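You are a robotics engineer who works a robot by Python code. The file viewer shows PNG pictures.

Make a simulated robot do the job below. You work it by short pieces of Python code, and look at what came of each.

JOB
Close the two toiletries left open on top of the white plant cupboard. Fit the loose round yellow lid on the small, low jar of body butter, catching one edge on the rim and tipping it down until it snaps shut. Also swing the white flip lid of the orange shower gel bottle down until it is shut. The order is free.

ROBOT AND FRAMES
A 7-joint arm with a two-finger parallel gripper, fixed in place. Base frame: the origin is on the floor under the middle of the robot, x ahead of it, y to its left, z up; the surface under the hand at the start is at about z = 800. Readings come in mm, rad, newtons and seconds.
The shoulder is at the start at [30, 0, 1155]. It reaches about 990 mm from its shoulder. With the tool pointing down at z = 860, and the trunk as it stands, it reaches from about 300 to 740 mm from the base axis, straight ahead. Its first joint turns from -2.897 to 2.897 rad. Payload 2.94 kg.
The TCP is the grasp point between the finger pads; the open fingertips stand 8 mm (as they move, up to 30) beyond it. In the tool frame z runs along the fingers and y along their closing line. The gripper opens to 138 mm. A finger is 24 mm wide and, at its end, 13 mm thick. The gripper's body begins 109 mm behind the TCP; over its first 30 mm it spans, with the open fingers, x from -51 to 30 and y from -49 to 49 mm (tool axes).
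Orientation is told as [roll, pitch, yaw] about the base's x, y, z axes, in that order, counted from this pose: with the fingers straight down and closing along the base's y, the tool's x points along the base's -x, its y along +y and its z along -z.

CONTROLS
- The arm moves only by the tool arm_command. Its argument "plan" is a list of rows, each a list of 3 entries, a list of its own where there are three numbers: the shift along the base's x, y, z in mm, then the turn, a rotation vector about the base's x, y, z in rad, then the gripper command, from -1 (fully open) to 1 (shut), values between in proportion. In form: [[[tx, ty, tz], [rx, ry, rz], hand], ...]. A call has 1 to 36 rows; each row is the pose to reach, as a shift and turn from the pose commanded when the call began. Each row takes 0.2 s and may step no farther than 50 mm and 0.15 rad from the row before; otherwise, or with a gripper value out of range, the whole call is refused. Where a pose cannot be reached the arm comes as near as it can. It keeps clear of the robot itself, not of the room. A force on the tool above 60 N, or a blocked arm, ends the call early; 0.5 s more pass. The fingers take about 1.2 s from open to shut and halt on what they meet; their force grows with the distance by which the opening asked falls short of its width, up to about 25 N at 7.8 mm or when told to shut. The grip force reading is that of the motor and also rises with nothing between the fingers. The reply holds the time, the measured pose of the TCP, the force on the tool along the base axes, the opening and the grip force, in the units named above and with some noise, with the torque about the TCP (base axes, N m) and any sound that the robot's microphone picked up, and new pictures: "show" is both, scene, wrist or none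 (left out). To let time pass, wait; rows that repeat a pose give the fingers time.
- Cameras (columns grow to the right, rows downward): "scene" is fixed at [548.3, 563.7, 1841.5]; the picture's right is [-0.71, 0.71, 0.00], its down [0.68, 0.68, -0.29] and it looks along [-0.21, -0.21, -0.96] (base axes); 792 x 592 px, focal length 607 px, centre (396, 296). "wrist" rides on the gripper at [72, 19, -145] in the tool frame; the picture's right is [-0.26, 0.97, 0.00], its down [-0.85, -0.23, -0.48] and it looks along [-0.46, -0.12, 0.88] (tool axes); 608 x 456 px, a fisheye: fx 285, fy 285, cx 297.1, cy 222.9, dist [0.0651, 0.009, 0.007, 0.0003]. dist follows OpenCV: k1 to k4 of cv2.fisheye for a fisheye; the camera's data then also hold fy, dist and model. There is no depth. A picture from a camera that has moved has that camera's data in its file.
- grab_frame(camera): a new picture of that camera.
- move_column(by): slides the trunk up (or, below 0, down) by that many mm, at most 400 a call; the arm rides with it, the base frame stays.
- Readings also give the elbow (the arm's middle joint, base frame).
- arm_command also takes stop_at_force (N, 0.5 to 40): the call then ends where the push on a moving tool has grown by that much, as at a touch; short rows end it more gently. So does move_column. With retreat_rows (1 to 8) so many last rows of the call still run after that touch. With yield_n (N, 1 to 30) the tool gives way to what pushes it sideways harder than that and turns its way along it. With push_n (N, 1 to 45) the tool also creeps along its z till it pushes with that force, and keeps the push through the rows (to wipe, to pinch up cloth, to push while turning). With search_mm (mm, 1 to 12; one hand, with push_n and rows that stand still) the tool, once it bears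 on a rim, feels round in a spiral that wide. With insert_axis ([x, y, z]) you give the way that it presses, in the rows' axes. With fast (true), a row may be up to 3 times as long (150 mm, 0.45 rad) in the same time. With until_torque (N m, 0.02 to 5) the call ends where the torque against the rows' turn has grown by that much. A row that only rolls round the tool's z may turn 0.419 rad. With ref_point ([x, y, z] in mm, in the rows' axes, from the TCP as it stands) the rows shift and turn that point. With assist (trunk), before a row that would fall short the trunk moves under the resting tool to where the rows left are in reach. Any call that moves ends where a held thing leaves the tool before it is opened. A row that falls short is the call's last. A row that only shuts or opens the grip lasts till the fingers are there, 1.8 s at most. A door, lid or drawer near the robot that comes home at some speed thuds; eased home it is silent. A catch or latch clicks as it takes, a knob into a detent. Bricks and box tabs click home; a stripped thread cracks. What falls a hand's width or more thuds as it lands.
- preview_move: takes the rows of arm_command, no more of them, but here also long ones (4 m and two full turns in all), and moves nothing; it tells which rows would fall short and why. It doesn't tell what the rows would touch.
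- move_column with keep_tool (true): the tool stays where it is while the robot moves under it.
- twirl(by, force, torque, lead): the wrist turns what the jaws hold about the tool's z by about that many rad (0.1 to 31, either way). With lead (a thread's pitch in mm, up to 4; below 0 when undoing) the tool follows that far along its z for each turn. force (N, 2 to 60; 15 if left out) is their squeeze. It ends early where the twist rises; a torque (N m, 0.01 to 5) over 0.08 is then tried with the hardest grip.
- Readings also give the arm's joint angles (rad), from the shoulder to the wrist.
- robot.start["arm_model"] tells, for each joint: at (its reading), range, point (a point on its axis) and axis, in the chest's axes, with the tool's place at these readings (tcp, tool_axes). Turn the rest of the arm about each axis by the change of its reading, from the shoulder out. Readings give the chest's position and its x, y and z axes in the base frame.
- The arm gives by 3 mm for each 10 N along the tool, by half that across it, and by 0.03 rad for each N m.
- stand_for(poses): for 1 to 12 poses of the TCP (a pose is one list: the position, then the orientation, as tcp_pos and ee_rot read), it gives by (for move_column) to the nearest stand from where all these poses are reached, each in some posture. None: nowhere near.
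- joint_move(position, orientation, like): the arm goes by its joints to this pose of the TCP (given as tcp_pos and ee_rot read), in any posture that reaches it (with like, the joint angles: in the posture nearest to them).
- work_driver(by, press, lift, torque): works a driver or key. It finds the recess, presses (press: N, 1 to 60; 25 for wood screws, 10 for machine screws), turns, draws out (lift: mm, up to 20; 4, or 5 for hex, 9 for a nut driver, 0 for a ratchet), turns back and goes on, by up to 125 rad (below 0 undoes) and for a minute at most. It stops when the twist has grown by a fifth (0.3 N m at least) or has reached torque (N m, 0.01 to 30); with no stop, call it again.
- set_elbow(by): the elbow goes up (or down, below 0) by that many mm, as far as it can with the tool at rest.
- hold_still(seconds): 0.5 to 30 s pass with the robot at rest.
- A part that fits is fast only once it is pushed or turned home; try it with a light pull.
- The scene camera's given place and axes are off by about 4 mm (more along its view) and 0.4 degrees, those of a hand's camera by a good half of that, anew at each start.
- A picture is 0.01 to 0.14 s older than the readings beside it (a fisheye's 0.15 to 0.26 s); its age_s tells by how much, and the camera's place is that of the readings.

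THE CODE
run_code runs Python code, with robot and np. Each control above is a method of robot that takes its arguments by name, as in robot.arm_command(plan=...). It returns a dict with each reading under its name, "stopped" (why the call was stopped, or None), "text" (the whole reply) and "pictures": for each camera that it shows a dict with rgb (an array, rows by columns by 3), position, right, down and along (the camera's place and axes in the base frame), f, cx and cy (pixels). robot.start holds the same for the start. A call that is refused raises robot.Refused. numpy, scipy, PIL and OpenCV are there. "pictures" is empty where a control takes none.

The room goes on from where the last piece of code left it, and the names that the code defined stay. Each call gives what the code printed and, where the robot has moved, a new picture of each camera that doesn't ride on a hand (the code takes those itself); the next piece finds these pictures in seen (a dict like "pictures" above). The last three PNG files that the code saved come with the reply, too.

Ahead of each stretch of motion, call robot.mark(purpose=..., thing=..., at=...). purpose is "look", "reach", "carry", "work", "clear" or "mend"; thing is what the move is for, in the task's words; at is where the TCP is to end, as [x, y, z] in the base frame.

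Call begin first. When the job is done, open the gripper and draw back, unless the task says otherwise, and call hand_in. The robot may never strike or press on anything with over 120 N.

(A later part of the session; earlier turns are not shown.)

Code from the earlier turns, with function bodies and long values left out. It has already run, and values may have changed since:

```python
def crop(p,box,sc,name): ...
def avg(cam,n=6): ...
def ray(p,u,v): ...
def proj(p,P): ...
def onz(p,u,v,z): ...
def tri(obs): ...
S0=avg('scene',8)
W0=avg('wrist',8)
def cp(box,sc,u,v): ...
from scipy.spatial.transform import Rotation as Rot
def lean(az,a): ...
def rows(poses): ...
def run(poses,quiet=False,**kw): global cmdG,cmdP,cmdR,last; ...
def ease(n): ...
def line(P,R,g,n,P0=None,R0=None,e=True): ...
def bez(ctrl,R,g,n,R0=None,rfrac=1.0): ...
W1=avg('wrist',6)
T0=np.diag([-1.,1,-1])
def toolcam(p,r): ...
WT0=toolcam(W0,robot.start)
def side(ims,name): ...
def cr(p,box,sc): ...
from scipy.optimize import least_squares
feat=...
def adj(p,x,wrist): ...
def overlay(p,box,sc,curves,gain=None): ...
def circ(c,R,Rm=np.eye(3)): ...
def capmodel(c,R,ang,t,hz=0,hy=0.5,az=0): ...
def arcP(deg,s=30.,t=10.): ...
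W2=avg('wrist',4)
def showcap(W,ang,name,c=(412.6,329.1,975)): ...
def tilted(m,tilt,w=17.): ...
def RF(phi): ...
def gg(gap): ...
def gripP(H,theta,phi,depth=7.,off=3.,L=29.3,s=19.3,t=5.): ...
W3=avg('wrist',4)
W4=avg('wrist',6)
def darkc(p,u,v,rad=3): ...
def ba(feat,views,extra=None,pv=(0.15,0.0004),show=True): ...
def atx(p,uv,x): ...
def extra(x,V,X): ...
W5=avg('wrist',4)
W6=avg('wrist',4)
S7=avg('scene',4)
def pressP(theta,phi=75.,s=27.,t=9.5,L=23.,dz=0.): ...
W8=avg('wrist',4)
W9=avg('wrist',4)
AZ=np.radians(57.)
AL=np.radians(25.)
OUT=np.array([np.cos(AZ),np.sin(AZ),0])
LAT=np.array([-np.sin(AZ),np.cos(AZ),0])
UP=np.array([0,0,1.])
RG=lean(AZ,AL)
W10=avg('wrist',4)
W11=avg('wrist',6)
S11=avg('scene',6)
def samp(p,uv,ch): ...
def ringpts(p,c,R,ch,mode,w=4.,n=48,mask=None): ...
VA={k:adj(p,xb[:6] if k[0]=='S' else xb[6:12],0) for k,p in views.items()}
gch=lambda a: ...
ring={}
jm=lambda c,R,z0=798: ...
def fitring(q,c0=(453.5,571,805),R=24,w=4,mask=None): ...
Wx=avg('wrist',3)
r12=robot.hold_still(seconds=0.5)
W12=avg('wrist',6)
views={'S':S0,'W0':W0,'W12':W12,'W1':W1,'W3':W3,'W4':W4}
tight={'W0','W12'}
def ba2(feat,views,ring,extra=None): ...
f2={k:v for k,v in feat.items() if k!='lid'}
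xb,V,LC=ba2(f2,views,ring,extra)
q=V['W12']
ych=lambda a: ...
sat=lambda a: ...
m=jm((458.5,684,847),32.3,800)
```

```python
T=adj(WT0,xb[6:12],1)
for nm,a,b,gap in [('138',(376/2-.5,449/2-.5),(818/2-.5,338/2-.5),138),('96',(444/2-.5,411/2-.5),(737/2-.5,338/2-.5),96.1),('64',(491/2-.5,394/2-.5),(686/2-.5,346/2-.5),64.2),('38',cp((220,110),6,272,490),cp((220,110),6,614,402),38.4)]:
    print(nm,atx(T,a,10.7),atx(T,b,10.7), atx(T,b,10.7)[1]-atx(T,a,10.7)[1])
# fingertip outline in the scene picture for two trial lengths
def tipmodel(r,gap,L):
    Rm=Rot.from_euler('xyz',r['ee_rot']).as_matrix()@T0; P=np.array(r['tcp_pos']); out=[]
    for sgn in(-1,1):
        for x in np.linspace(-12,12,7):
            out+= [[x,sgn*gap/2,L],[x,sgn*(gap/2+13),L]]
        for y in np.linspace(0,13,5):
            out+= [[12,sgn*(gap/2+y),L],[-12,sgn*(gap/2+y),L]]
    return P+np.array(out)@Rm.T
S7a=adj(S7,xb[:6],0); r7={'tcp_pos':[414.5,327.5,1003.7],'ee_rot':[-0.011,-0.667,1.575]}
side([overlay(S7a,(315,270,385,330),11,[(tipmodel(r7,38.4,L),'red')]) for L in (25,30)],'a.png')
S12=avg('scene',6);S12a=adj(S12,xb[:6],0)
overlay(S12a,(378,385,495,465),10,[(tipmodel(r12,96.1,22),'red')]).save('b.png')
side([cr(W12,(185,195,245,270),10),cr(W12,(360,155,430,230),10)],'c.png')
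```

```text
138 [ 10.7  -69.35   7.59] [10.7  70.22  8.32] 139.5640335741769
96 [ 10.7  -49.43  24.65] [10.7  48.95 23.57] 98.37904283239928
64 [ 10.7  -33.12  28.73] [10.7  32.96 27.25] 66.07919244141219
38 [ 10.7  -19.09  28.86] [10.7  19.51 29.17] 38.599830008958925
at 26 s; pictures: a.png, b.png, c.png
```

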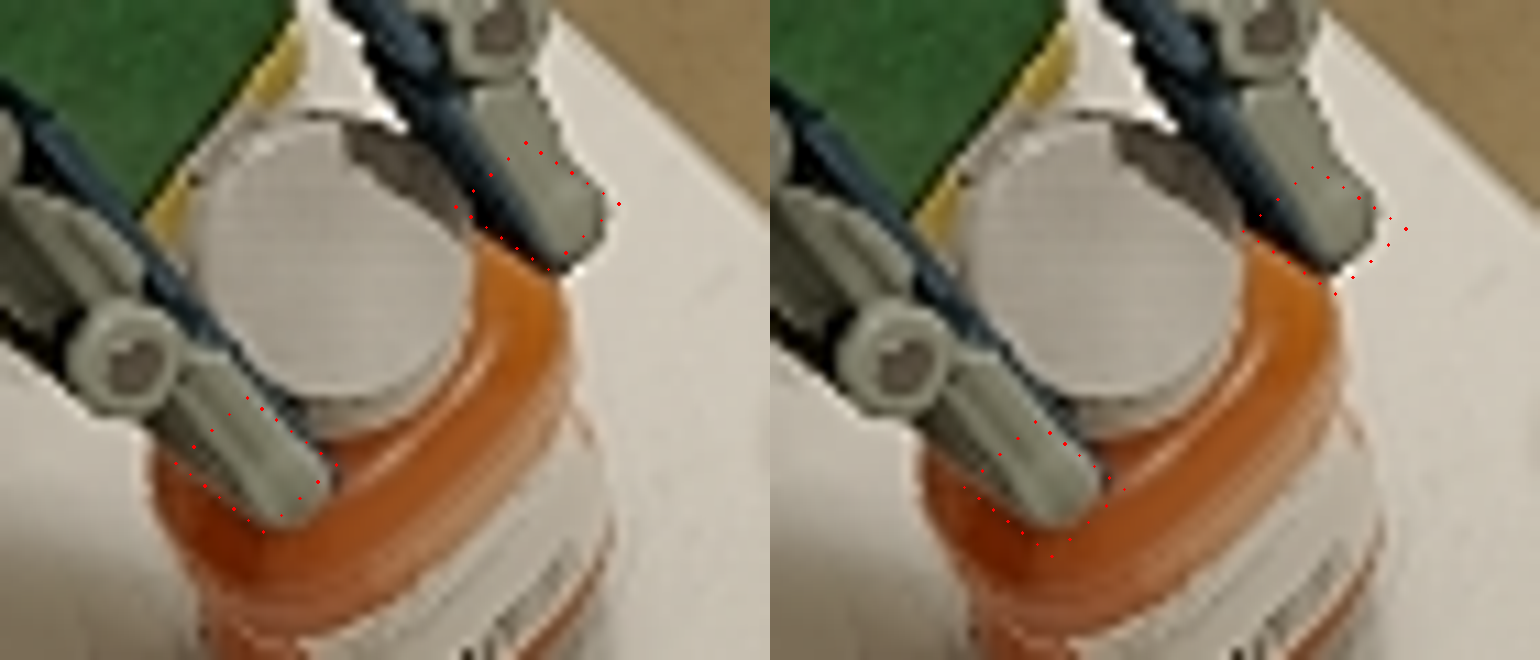

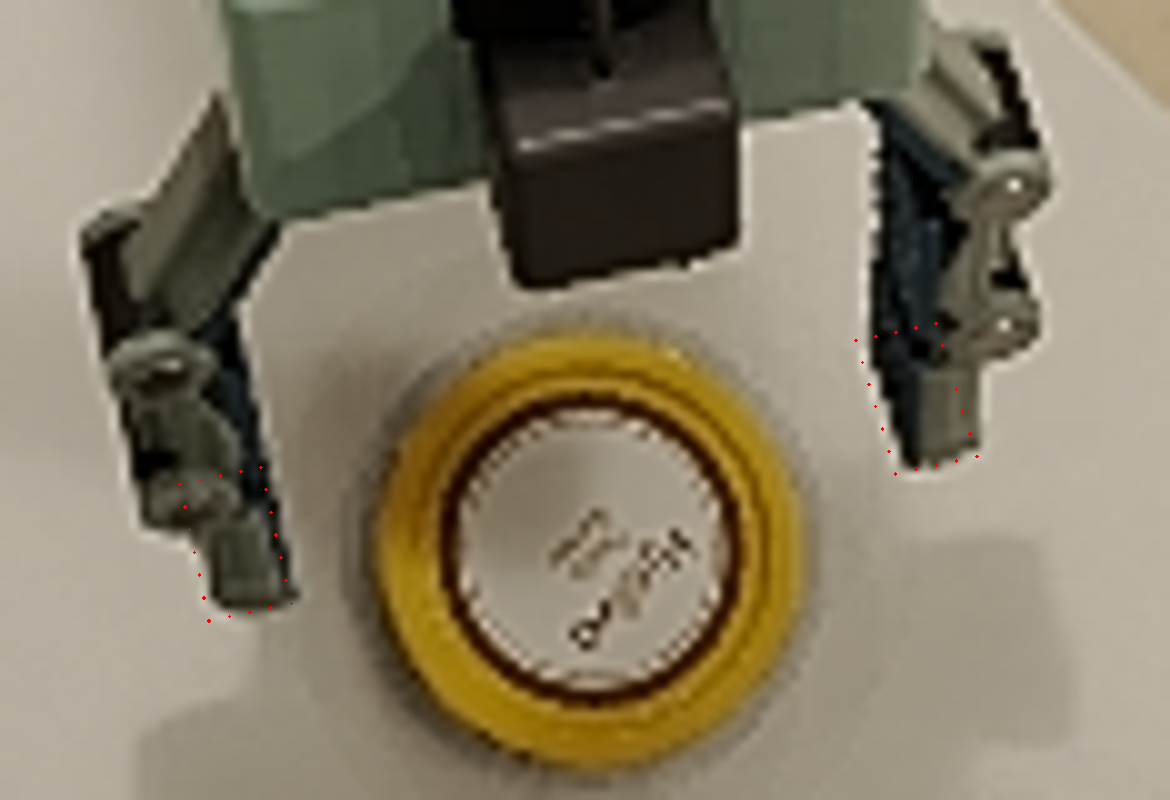

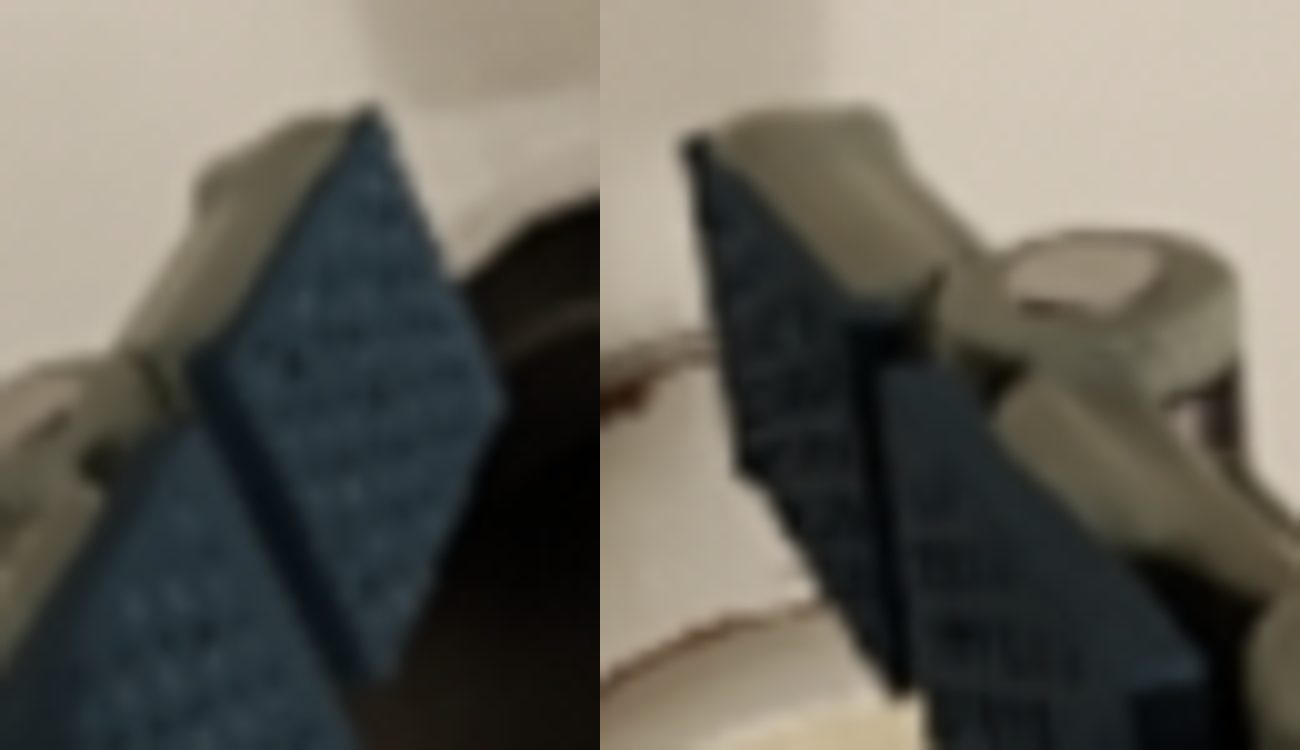

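```python
C=np.array([451.8,571.6,800.])
GL=C-5.65*OUT+30.3*UP; print(GL)
robot.mark(purpose='reach',thing='loose round yellow lid',at=list(GL))
r=run(bez([GL+np.array([0,0,30]),GL+7*UP],RG,gg(80),5),quiet=True); print(r['tcp_pos'],r['ee_rot'],r['ft_force'])
r=run([(GL+d*UP,RG,gg(80)) for d in (4,1.5,0,-1.5,-3,-4.5,-6)],stop_at_force=2.5); r13=r
W13=avg('wrist',4);S13=avg('scene',4)
crop(W13,(200,120,400,260),6,'a.png')
crop(S13,(385,390,500,480),8,'b.png')
print(fitring(adj(W13,xb[6:12],0),(451.5,571.1,805))[:2])
```

```text
[448.72 566.86 830.3 ]
[447.1, 566.2, 836.5] [0.008, -0.433, 0.995] [-0.1, -0.3, 0.1]
time_s: 28.6
tcp_pos: [447.5, 564.7, 829.3]
ee_rot: [0.006, -0.433, 0.995]
ft_force: [0.1, 0.5, 0.5]
wrist_torque: [-0.02, -0.01, 0.03]
finger_gap: 80.2
finger_force: 0.2
joint angles: [-0.86, 1.033, 0.096, 1.365, -0.119, 0.316, 0.002]
elbow: [239.1, 249.0, 1308.9]
joints allow a turn about the tool's z of: [3.84, -3.665]
trunk travel left (down, up): [-375.0, 79.0]
chest position: [-0.3, 0.3, 1154.8]
chest axes: [[1.0, 0.0, 0.0001], [0.0, 1.0, 0.0001], [-0.0001, -0.0001, 1.0]]
stopped in row 5: the force on the tool changed by as much as was asked; the commanded pose now lies on the row's line, as far along as the tool got
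(array([454.08, 572.24,  24.2 ]), np.float64(0.20005884050962908))
at 29 s; pictures: scene, a.png, b.png
```

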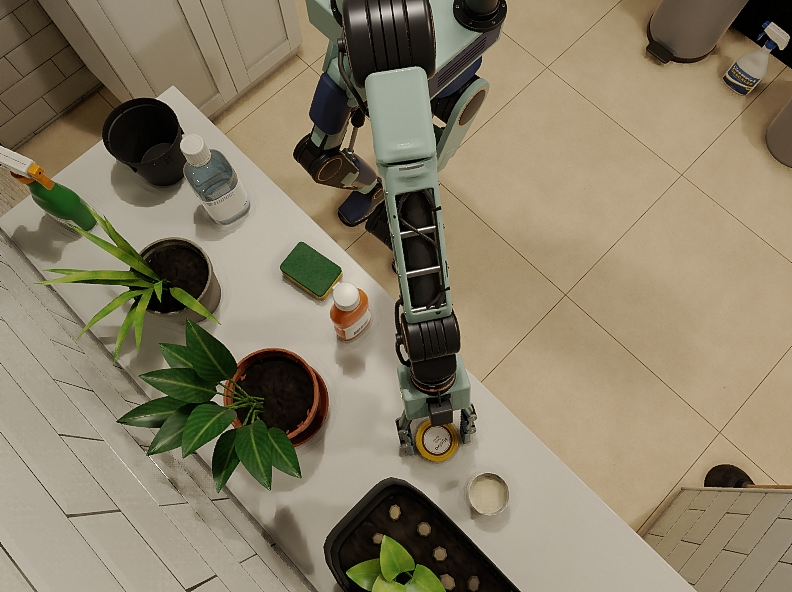

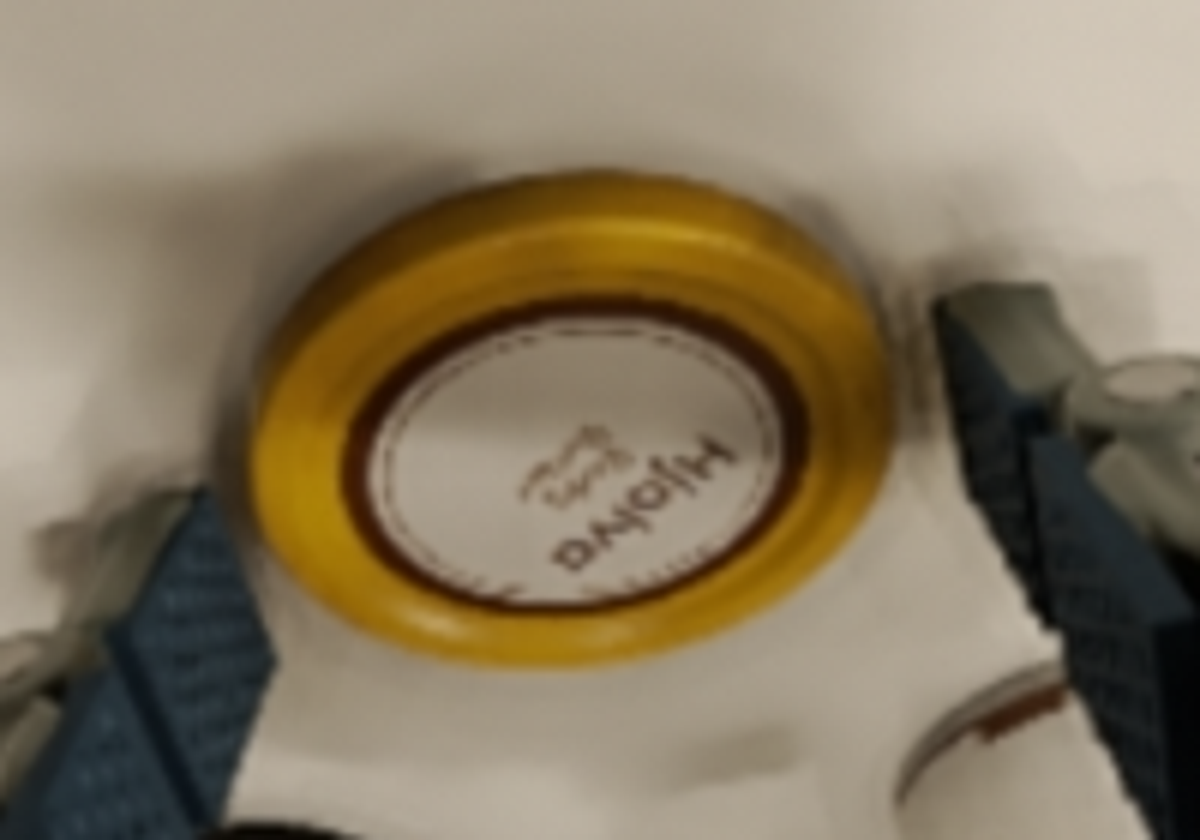

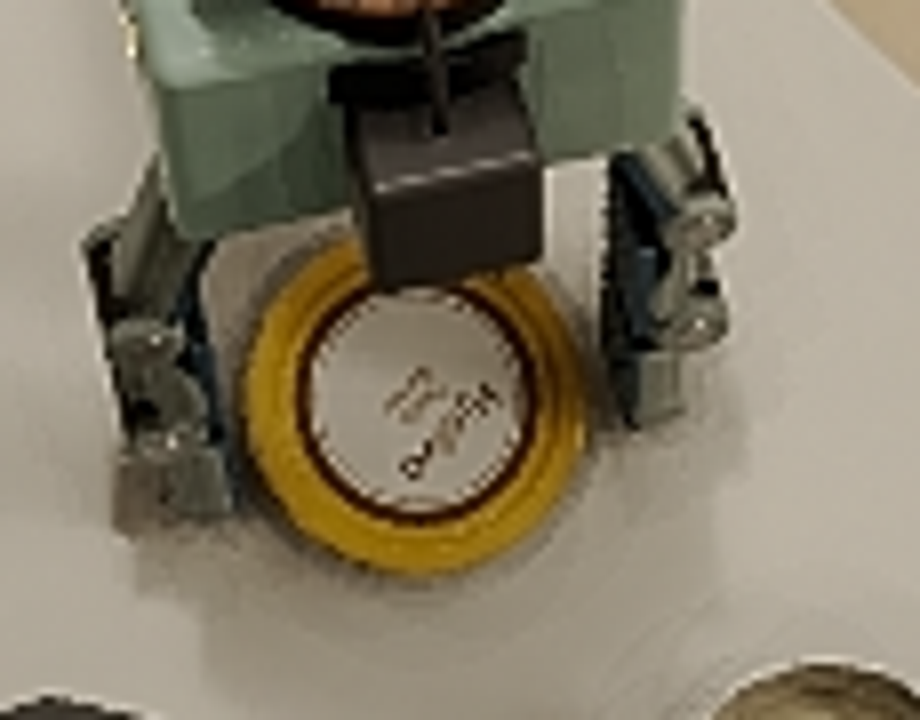

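```python
cmdP=np.array([GL[0],GL[1],829.3]);cmdR=RG
G2=cmdP+2.6*OUT-1.0*LAT+1.5*UP
robot.mark(purpose='reach',thing='loose round yellow lid',at=list(G2))
r=run([(G2,RG,gg(75)),(G2,RG,gg(60))]); r14=r
W14=avg('wrist',4);S14=avg('scene',4)
crop(W14,(200,120,400,260),6,'a.png')
crop(S14,(385,390,500,480),8,'b.png')
print(fitring(adj(W14,xb[6:12],0),(452.5,571.1,806.5))[:2])
```

```text
time_s: 29.3
tcp_pos: [449.7, 566.5, 829.8]
ee_rot: [0.006, -0.433, 0.995]
ft_force: [-0.6, -0.2, 0.5]
wrist_torque: [-0.02, -0.02, -0.02]
finger_gap: 71.0
finger_force: 23.9
joint angles: [-0.86, 1.037, 0.098, 1.354, -0.119, 0.325, 0.002]
elbow: [241.1, 249.4, 1307.6]
joints allow a turn about the tool's z of: [3.84, -3.665]
trunk travel left (down, up): [-375.0, 79.0]
chest position: [-0.2, 0.3, 1154.8]
chest axes: [[1.0, 0.0, 0.0], [0.0, 1.0, 0.0001], [0.0, -0.0001, 1.0]]
(array([453.68, 570.56,  23.86]), np.float64(0.17964504624989422))
at 29 s; pictures: scene, a.png, b.png
```

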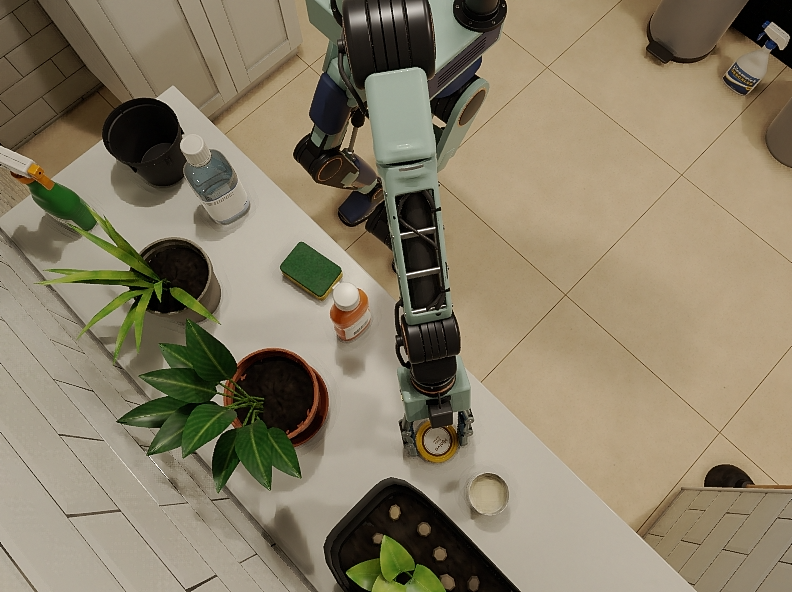

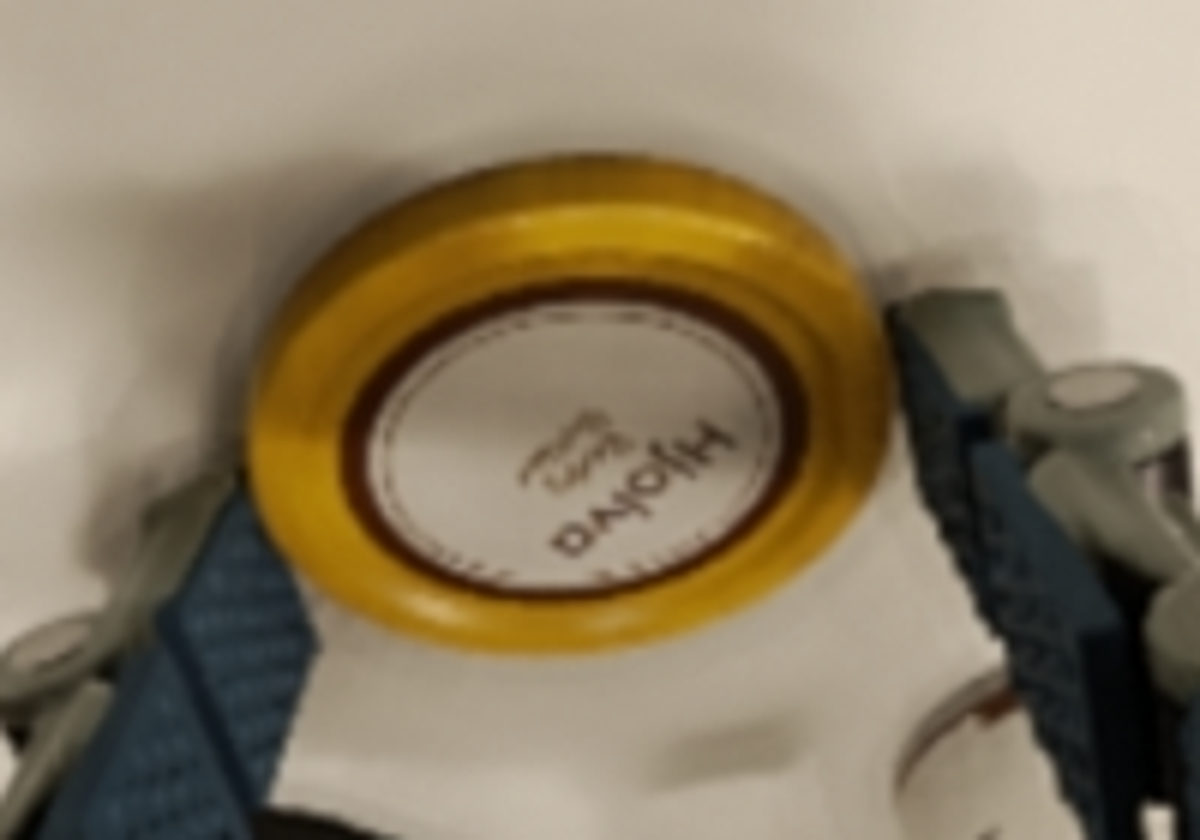

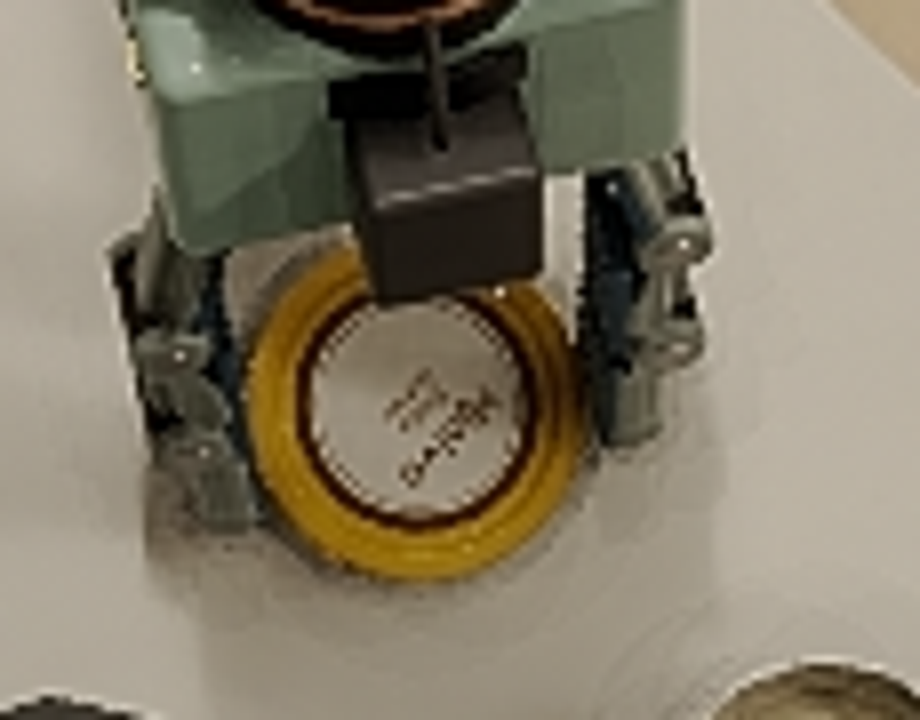

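```python
OFF=np.array(r14['tcp_pos'])-np.array([453.3,570.8,800.])
def RB(beta): return lean(AZ,AL+np.radians(beta))
def lidpose(Pc,beta): return np.array(Pc)+(RB(beta)*RG.inv()).apply(OFF)
J=np.array([457.,684.,847.5])
BETA=14.
preJ=lidpose(J-7*OUT+40*UP,BETA);print(preJ)
robot.mark(purpose='carry',thing='loose round yellow lid',at=list(preJ))
ps=bez([cmdP+np.array([0,0,65]),preJ+np.array([-3,-60,12]),preJ],RB(BETA),gg(60),10)
# keep the lid level for the first row off the table
ps[0]=(ps[0][0],RG,ps[0][2])
r=run(ps,quiet=True); print(r['stopped'])
r15=robot.hold_still(seconds=0.5);print(r15['text'])
W15=avg('wrist',8);S15=avg('scene',6)
crop(W15,(215,70,385,250),6,'a.png')
crop(S15,(430,430,540,530),8,'b.png')
```

```text
[445.75 667.92 915.07]
None
time_s: 32.3
tcp_pos: [445.2, 666.6, 915.7]
ee_rot: [0.007, -0.686, 0.991]
ft_force: [-0.2, 0.3, -0.4]
mean force: [-0.19, -0.09, -0.29]
wrist_torque: [-0.01, -0.01, -0.01]
finger_gap: 71.0
finger_force: 24.4
joint angles: [-1.005, 0.997, 0.019, 1.26, -0.101, 0.199, 0.108]
elbow: [200.2, 271.5, 1321.2]
trunk travel left (down, up): [-375.0, 79.0]
chest position: [-0.2, 0.4, 1154.8]
chest axes: [[1.0, 0.0, 0.0], [0.0, 1.0, 0.0], [0.0, 0.0, 1.0]]
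at 32 s; pictures: scene, a.png, b.png
```

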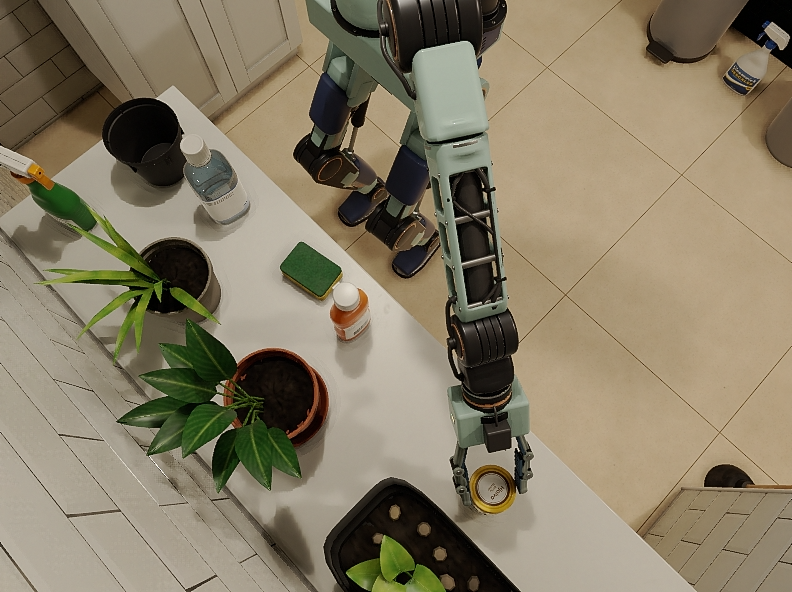

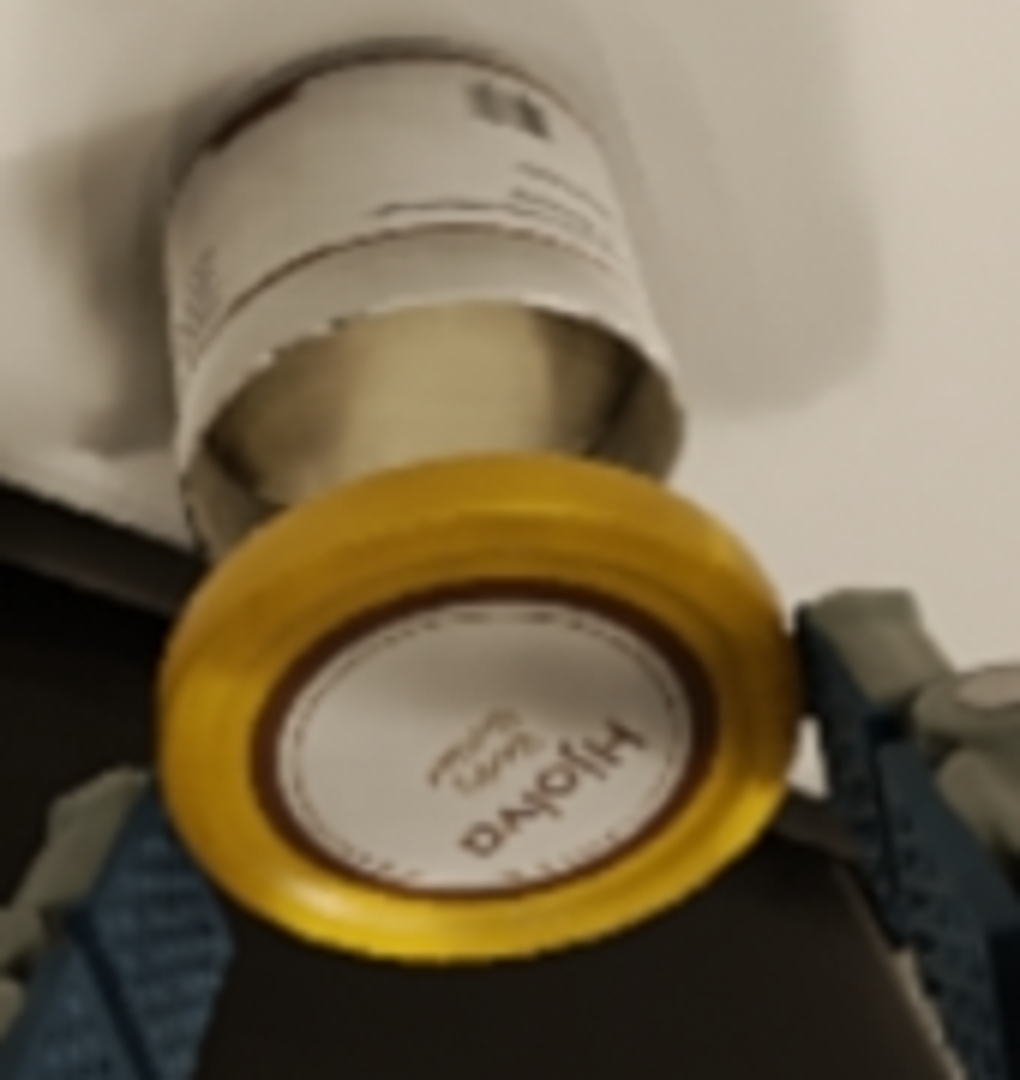

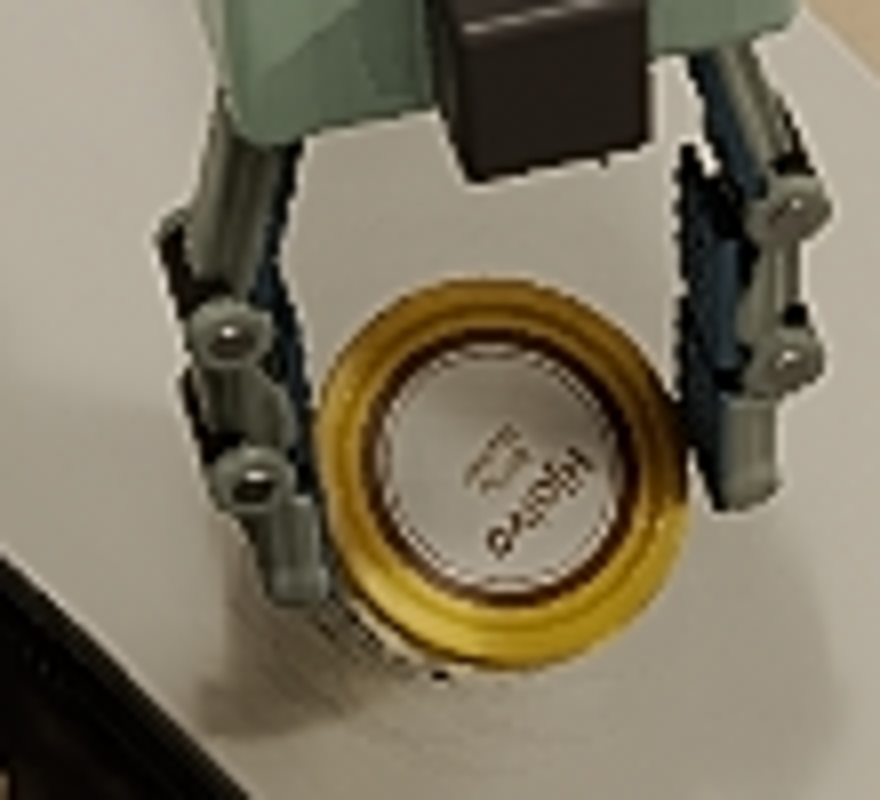

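```python
Sa=adj(S0,xb[:6],0);S15a=adj(S15,xb[:6],0);W15a=adj(W15,xb[6:12],0)
bch=lambda a:a[...,2]
def circfit(P,c0):
    s=least_squares(lambda x:np.hypot(P[:,0]-x[0],P[:,1]-x[1])-x[2],c0,loss='cauchy',f_scale=.3); return s.x,np.median(np.abs(s.fun))
for S_ in (S0,S11,S14):
    q=adj(S_,xb[:6],0)
    for mode,R0 in (('max',31.8),('rise',30.8)):
        rp=ringpts(q,(456.3,684.3,847),R0,gch,mode,w=2.5,n=72); P=np.array([onz(q,*uv,847) for uv in rp]); print(mode,len(P),circfit(P,[456,684,31]))
# held lid ring, in both cameras, on the tilted plane
def ringpts3(p,c,Rm,R,w=4,n=48):
    out=[]
    for a in np.linspace(0,2*np.pi,n,endpoint=False):
        rs=np.linspace(R-w,R+w,81); P=np.array(c)+np.c_[rs*np.cos(a),rs*np.sin(a),0*rs]@Rm.T; uv=proj(p,P)
        i=np.argmin(samp(p,uv,gch))
        if 2<i<78: out.append(uv[i])
    return np.array(out)
def lidfit(q,r,beta_fix=None,R=23.9):
    Rr=Rot.from_euler('xyz',r['ee_rot'])*Rot.from_euler('xyz',r14['ee_rot']).inv()
    c0=np.array(r['tcp_pos'])+Rr.apply(-OFF+np.array([0,0,6.5]))
    rp=ringpts3(q,c0,Rr.as_matrix(),R); D=np.array([ray(q,*uv) for uv in rp])
    def res(x,free):
        n=(Rot.from_rotvec(x[3]*LAT*free+x[4]*OUT*free)*Rr).apply(UP); c=x[:3]
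        P=q['position']+D*(((c-q['position'])@n)/(D@n))[:,None]
        return np.r_[np.linalg.norm(P-c,axis=1)-R,x[3:]*1e-3,(x[2]-c0[2])*(1e-4 if q.get('model') else 10)]
    s=least_squares(res,np.r_[c0,0,0],args=(1 if q.get('model') else 0,),loss='cauchy',f_scale=.2)
    return c0,s.x[:3],np.degrees(s.x[3:]),np.median(np.abs(s.fun)),Rr
print(lidfit(adj(W14,xb[6:12],0),r14)[:4]);print(lidfit(adj(S14,xb[:6],0),r14)[:4])
print(lidfit(W15a,r15)[:4]);print(lidfit(S15a,r15)[:4])
m=[(circ((456.8,684,847),32.3),'red'),(circ((456.8,684,847),31.3),'yellow'),(circ((456.8,684,800),30),'blue')]
overlay(W15a,(230,70,340,175),10,m).save('a.png')
```

```text
max 67 (array([455.46, 684.49,  31.46]), np.float64(0.26344151832982377))
rise 72 (array([455.85, 684.54,  30.46]), np.float64(0.24031318192424855))
max 70 (array([455.45, 684.58,  31.43]), np.float64(0.2126929960342796))
rise 72 (array([455.81, 684.57,  30.43]), np.float64(0.23394538900578432))
max 66 (array([455.49, 684.51,  31.47]), np.float64(0.23849094030731166))
rise 72 (array([455.84, 684.53,  30.46]), np.float64(0.24271554155426855))
(array([453.3, 570.8, 806.5]), array([454.06, 571.1 , 805.89]), array([-0.35, -0.12]), np.float64(0.08791170070606213))
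(array([453.3, 570.8, 806.5]), array([452.49, 572.1 , 806.5 ]), array([0., 0.]), np.float64(0.10162631955947532))
(array([451.9 , 675.63, 894.53]), array([453.49, 675.86, 892.38]), array([-0.37,  0.59]), np.float64(0.10158178547102281))
(array([451.9 , 675.63, 894.53]), array([451.56, 677.1 , 894.53]), array([0., 0.]), np.float64(0.17673448521666657))
at 32 s; pictures: a.png
```

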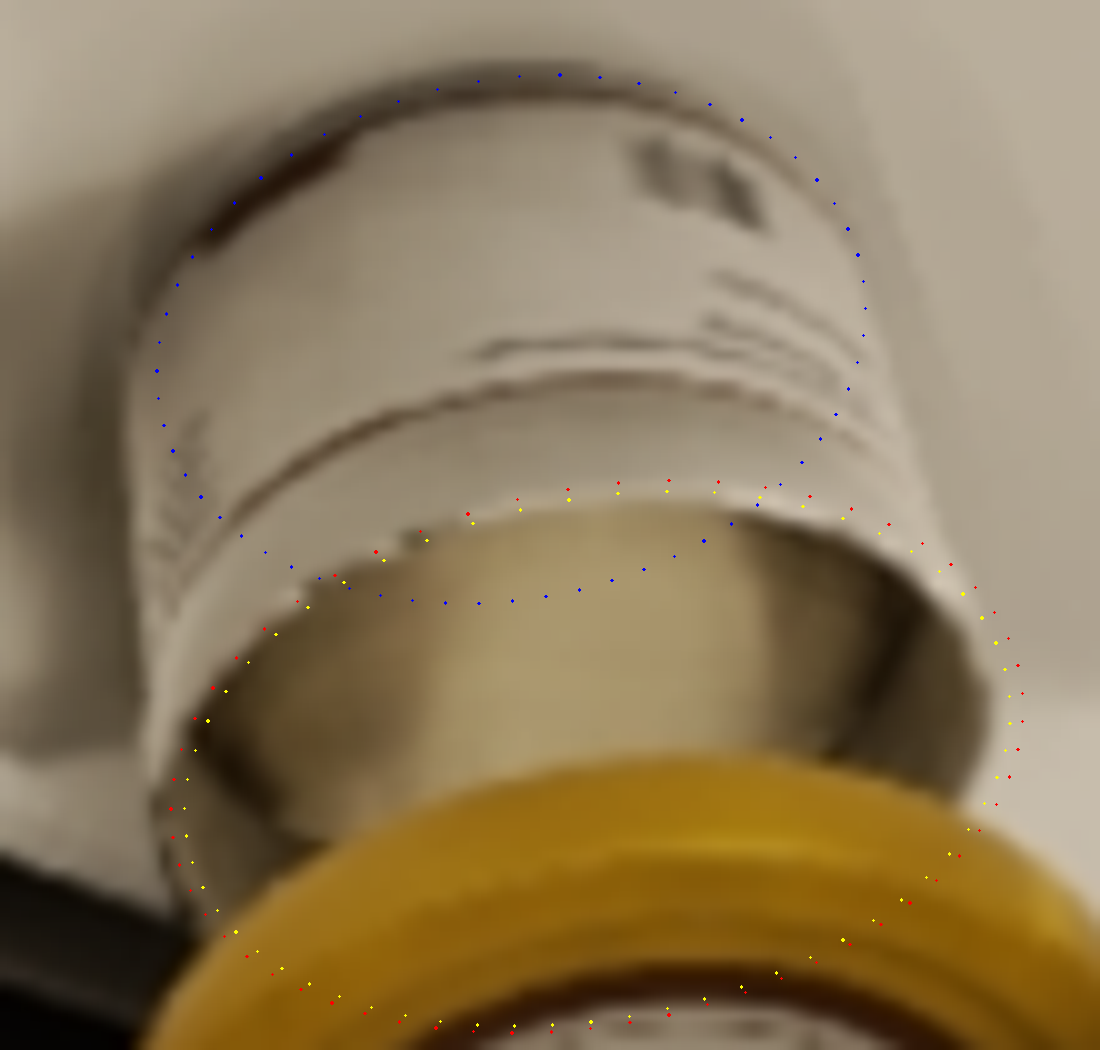

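```python
J=np.array([456.3,683.0,848.5])
ERR=np.array(r15['tcp_pos'])-cmdP; print(ERR)
def state(r):
    Rr=Rot.from_euler('xyz',r['ee_rot'])*Rot.from_euler('xyz',r14['ee_rot']).inv()
    d=np.array(r['tcp_pos'])+Rr.apply(-OFF)-J; rv=Rr.as_rotvec()
    return 'lid bottom centre from rim: out %.1f lat %.1f up %.1f; tilt %.1f, side tilt %.1f'%(d@OUT,d@LAT,d[2],-np.degrees(rv@LAT),np.degrees(rv@OUT))
cor=-np.array([ERR[0],ERR[1],0])*0.7
Ph=lambda o,u,b: lidpose(J+o*OUT+u*UP,b)+cor
robot.mark(purpose='carry',thing='loose round yellow lid',at=list(Ph(-3,2,BETA)))
r=run(line(Ph(-3.2,12,BETA),RB(BETA),gg(60),4),quiet=True);print(state(r),r['ft_force'])
r=run([(Ph(-3.2,u,BETA),RB(BETA),gg(60)) for u in (9,6.5,4.5,3,1.5,0,-1.5,-3)],stop_at_force=2.0); r16=r;print(state(r))
W16=avg('wrist',6);S16=avg('scene',6)
crop(W16,(215,90,385,250),6,'a.png')
crop(S16,(430,430,540,530),8,'b.png')
print(lidfit(adj(W16,xb[6:12],0),r)[:4]);print(lidfit(adj(S16,xb[:6],0),r)[:4])
```

```text
[-0.55 -1.32  0.63]
lid bottom centre from rim: out -4.1 lat -1.2 up 13.0; tilt 14.5, side tilt 0.0 [0.1, -0.2, 0.6]
time_s: 35.4
tcp_pos: [445.8, 668.5, 878.0]
ee_rot: [0.007, -0.686, 0.991]
ft_force: [-0.2, 0.4, 0.6]
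wrist_torque: [0.0, -0.02, -0.02]
finger_gap: 71.0
finger_force: 23.9
joint angles: [-1.011, 1.072, 0.01, 1.229, -0.101, 0.155, 0.113]
elbow: [204.6, 280.8, 1298.3]
joints allow a turn about the tool's z of: [3.84, -4.014]
trunk travel left (down, up): [-375.0, 79.0]
chest position: [-0.2, 0.4, 1154.8]
chest axes: [[1.0, 0.0, 0.0], [0.0, 1.0, 0.0001], [0.0, -0.0001, 1.0]]
stopped in row 7: the force on the tool changed by as much as was asked; the commanded pose now lies on the row's line, as far along as the tool got
lid bottom centre from rim: out -5.0 lat 0.2 up 2.0; tilt 14.5, side tilt 0.0
(array([452.5 , 677.53, 856.83]), array([454.42, 679.04, 855.87]), array([-0.22,  0.66]), np.float64(0.0810420320050973))
(array([452.5 , 677.53, 856.83]), array([452.61, 679.46, 856.83]), array([0., 0.]), np.float64(0.14930727143534028))
at 35 s; pictures: scene, a.png, b.png
```

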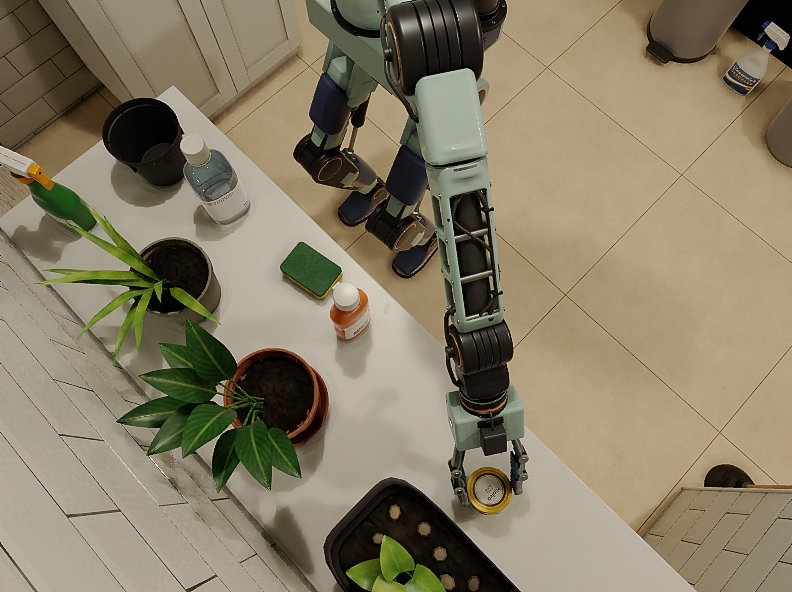

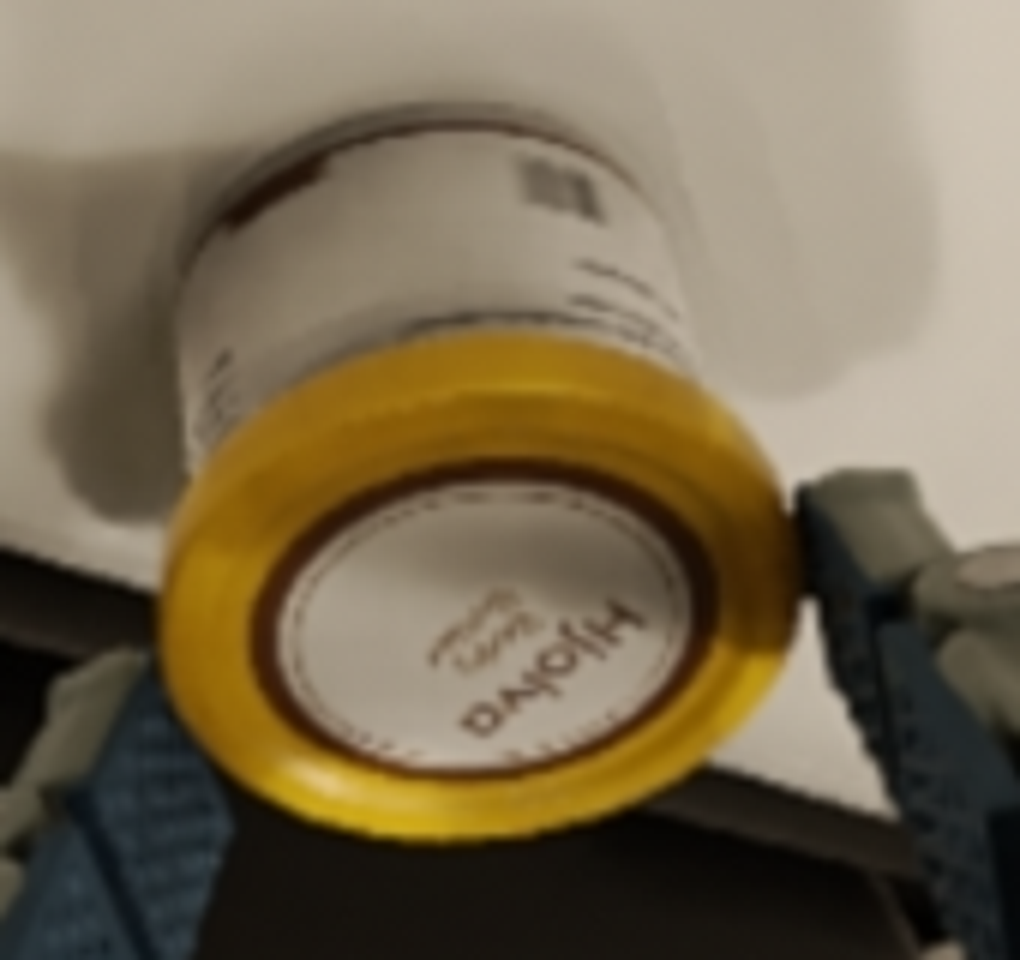

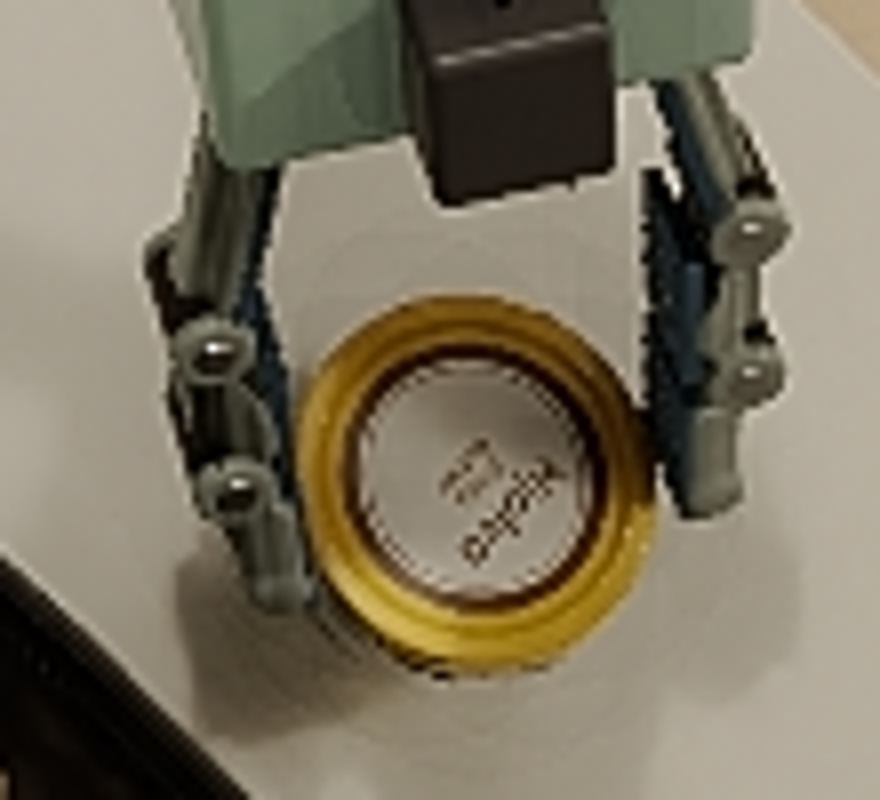

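```python
cmdP=Ph(-3.2,2.0,BETA); cmdP[2]=878.0; cmdR=RB(BETA)
hook=cmdP+4.8*OUT+0.6*UP
robot.mark(purpose='work',thing='loose round yellow lid',at=list(hook))
r=run(line(hook,RB(BETA),gg(60),3),stop_at_force=4); r17=r;print(state(r))
W17=avg('wrist',6);S17=avg('scene',6)
crop(W17,(215,90,385,250),6,'a.png')
crop(S17,(430,430,540,530),8,'b.png')
print(lidfit(adj(W17,xb[6:12],0),r)[:4]);print(lidfit(adj(S17,xb[:6],0),r)[:4])
def jarline(W,c=(458,683,803.5),R=31.):
    q=adj(W,xb[6:12],0); rp=ringpts(q,c,R,gch,'min',w=4,n=90,mask=lambda uv:((np.array([onz(q,*uv[40],c[2])])[0]-c)@OUT<-14))
    P=np.array([onz(q,*uv,c[2]) for uv in rp])
    s=least_squares(lambda x:np.hypot(P[:,0]-x[0],P[:,1]-x[1])-R,c[:2],loss='cauchy',f_scale=.3); return s.x,len(P),np.median(np.abs(s.fun))
for W_ in (W15,W16,W17): print(jarline(W_))
```

```text
time_s: 36.3
tcp_pos: [448.9, 672.1, 879.2]
ee_rot: [0.007, -0.684, 0.991]
ft_force: [-0.4, -0.6, 0.4]
wrist_torque: [0.01, 0.01, -0.02]
finger_gap: 71.0
finger_force: 24.7
joint angles: [-1.009, 1.082, 0.014, 1.206, -0.101, 0.169, 0.112]
elbow: [205.3, 282.2, 1292.5]
joints allow a turn about the tool's z of: [3.84, -3.84]
trunk travel left (down, up): [-375.0, 79.0]
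chest position: [-0.2, 0.4, 1154.8]
chest axes: [[1.0, 0.0, 0.0], [0.0, 1.0, 0.0], [0.0, 0.0, 1.0]]
lid bottom centre from rim: out -0.4 lat -0.4 up 3.2; tilt 14.4, side tilt 0.0
(array([455.57, 681.09, 858.01]), array([456.02, 682.28, 856.09]), array([-0.26,  0.68]), np.float64(0.05346122192074887))
(array([455.57, 681.09, 858.01]), array([454.04, 682.67, 858.01]), array([0., 0.]), np.float64(0.20146351532978457))
(array([457.79, 682.42]), 29, np.float64(0.17369211539728013))
(array([458.37, 684.44]), 31, np.float64(0.13482184111009232))
(array([459.69, 686.73]), 17, np.float64(0.06835818128260485))
at 36 s; pictures: scene, a.png, b.png
```

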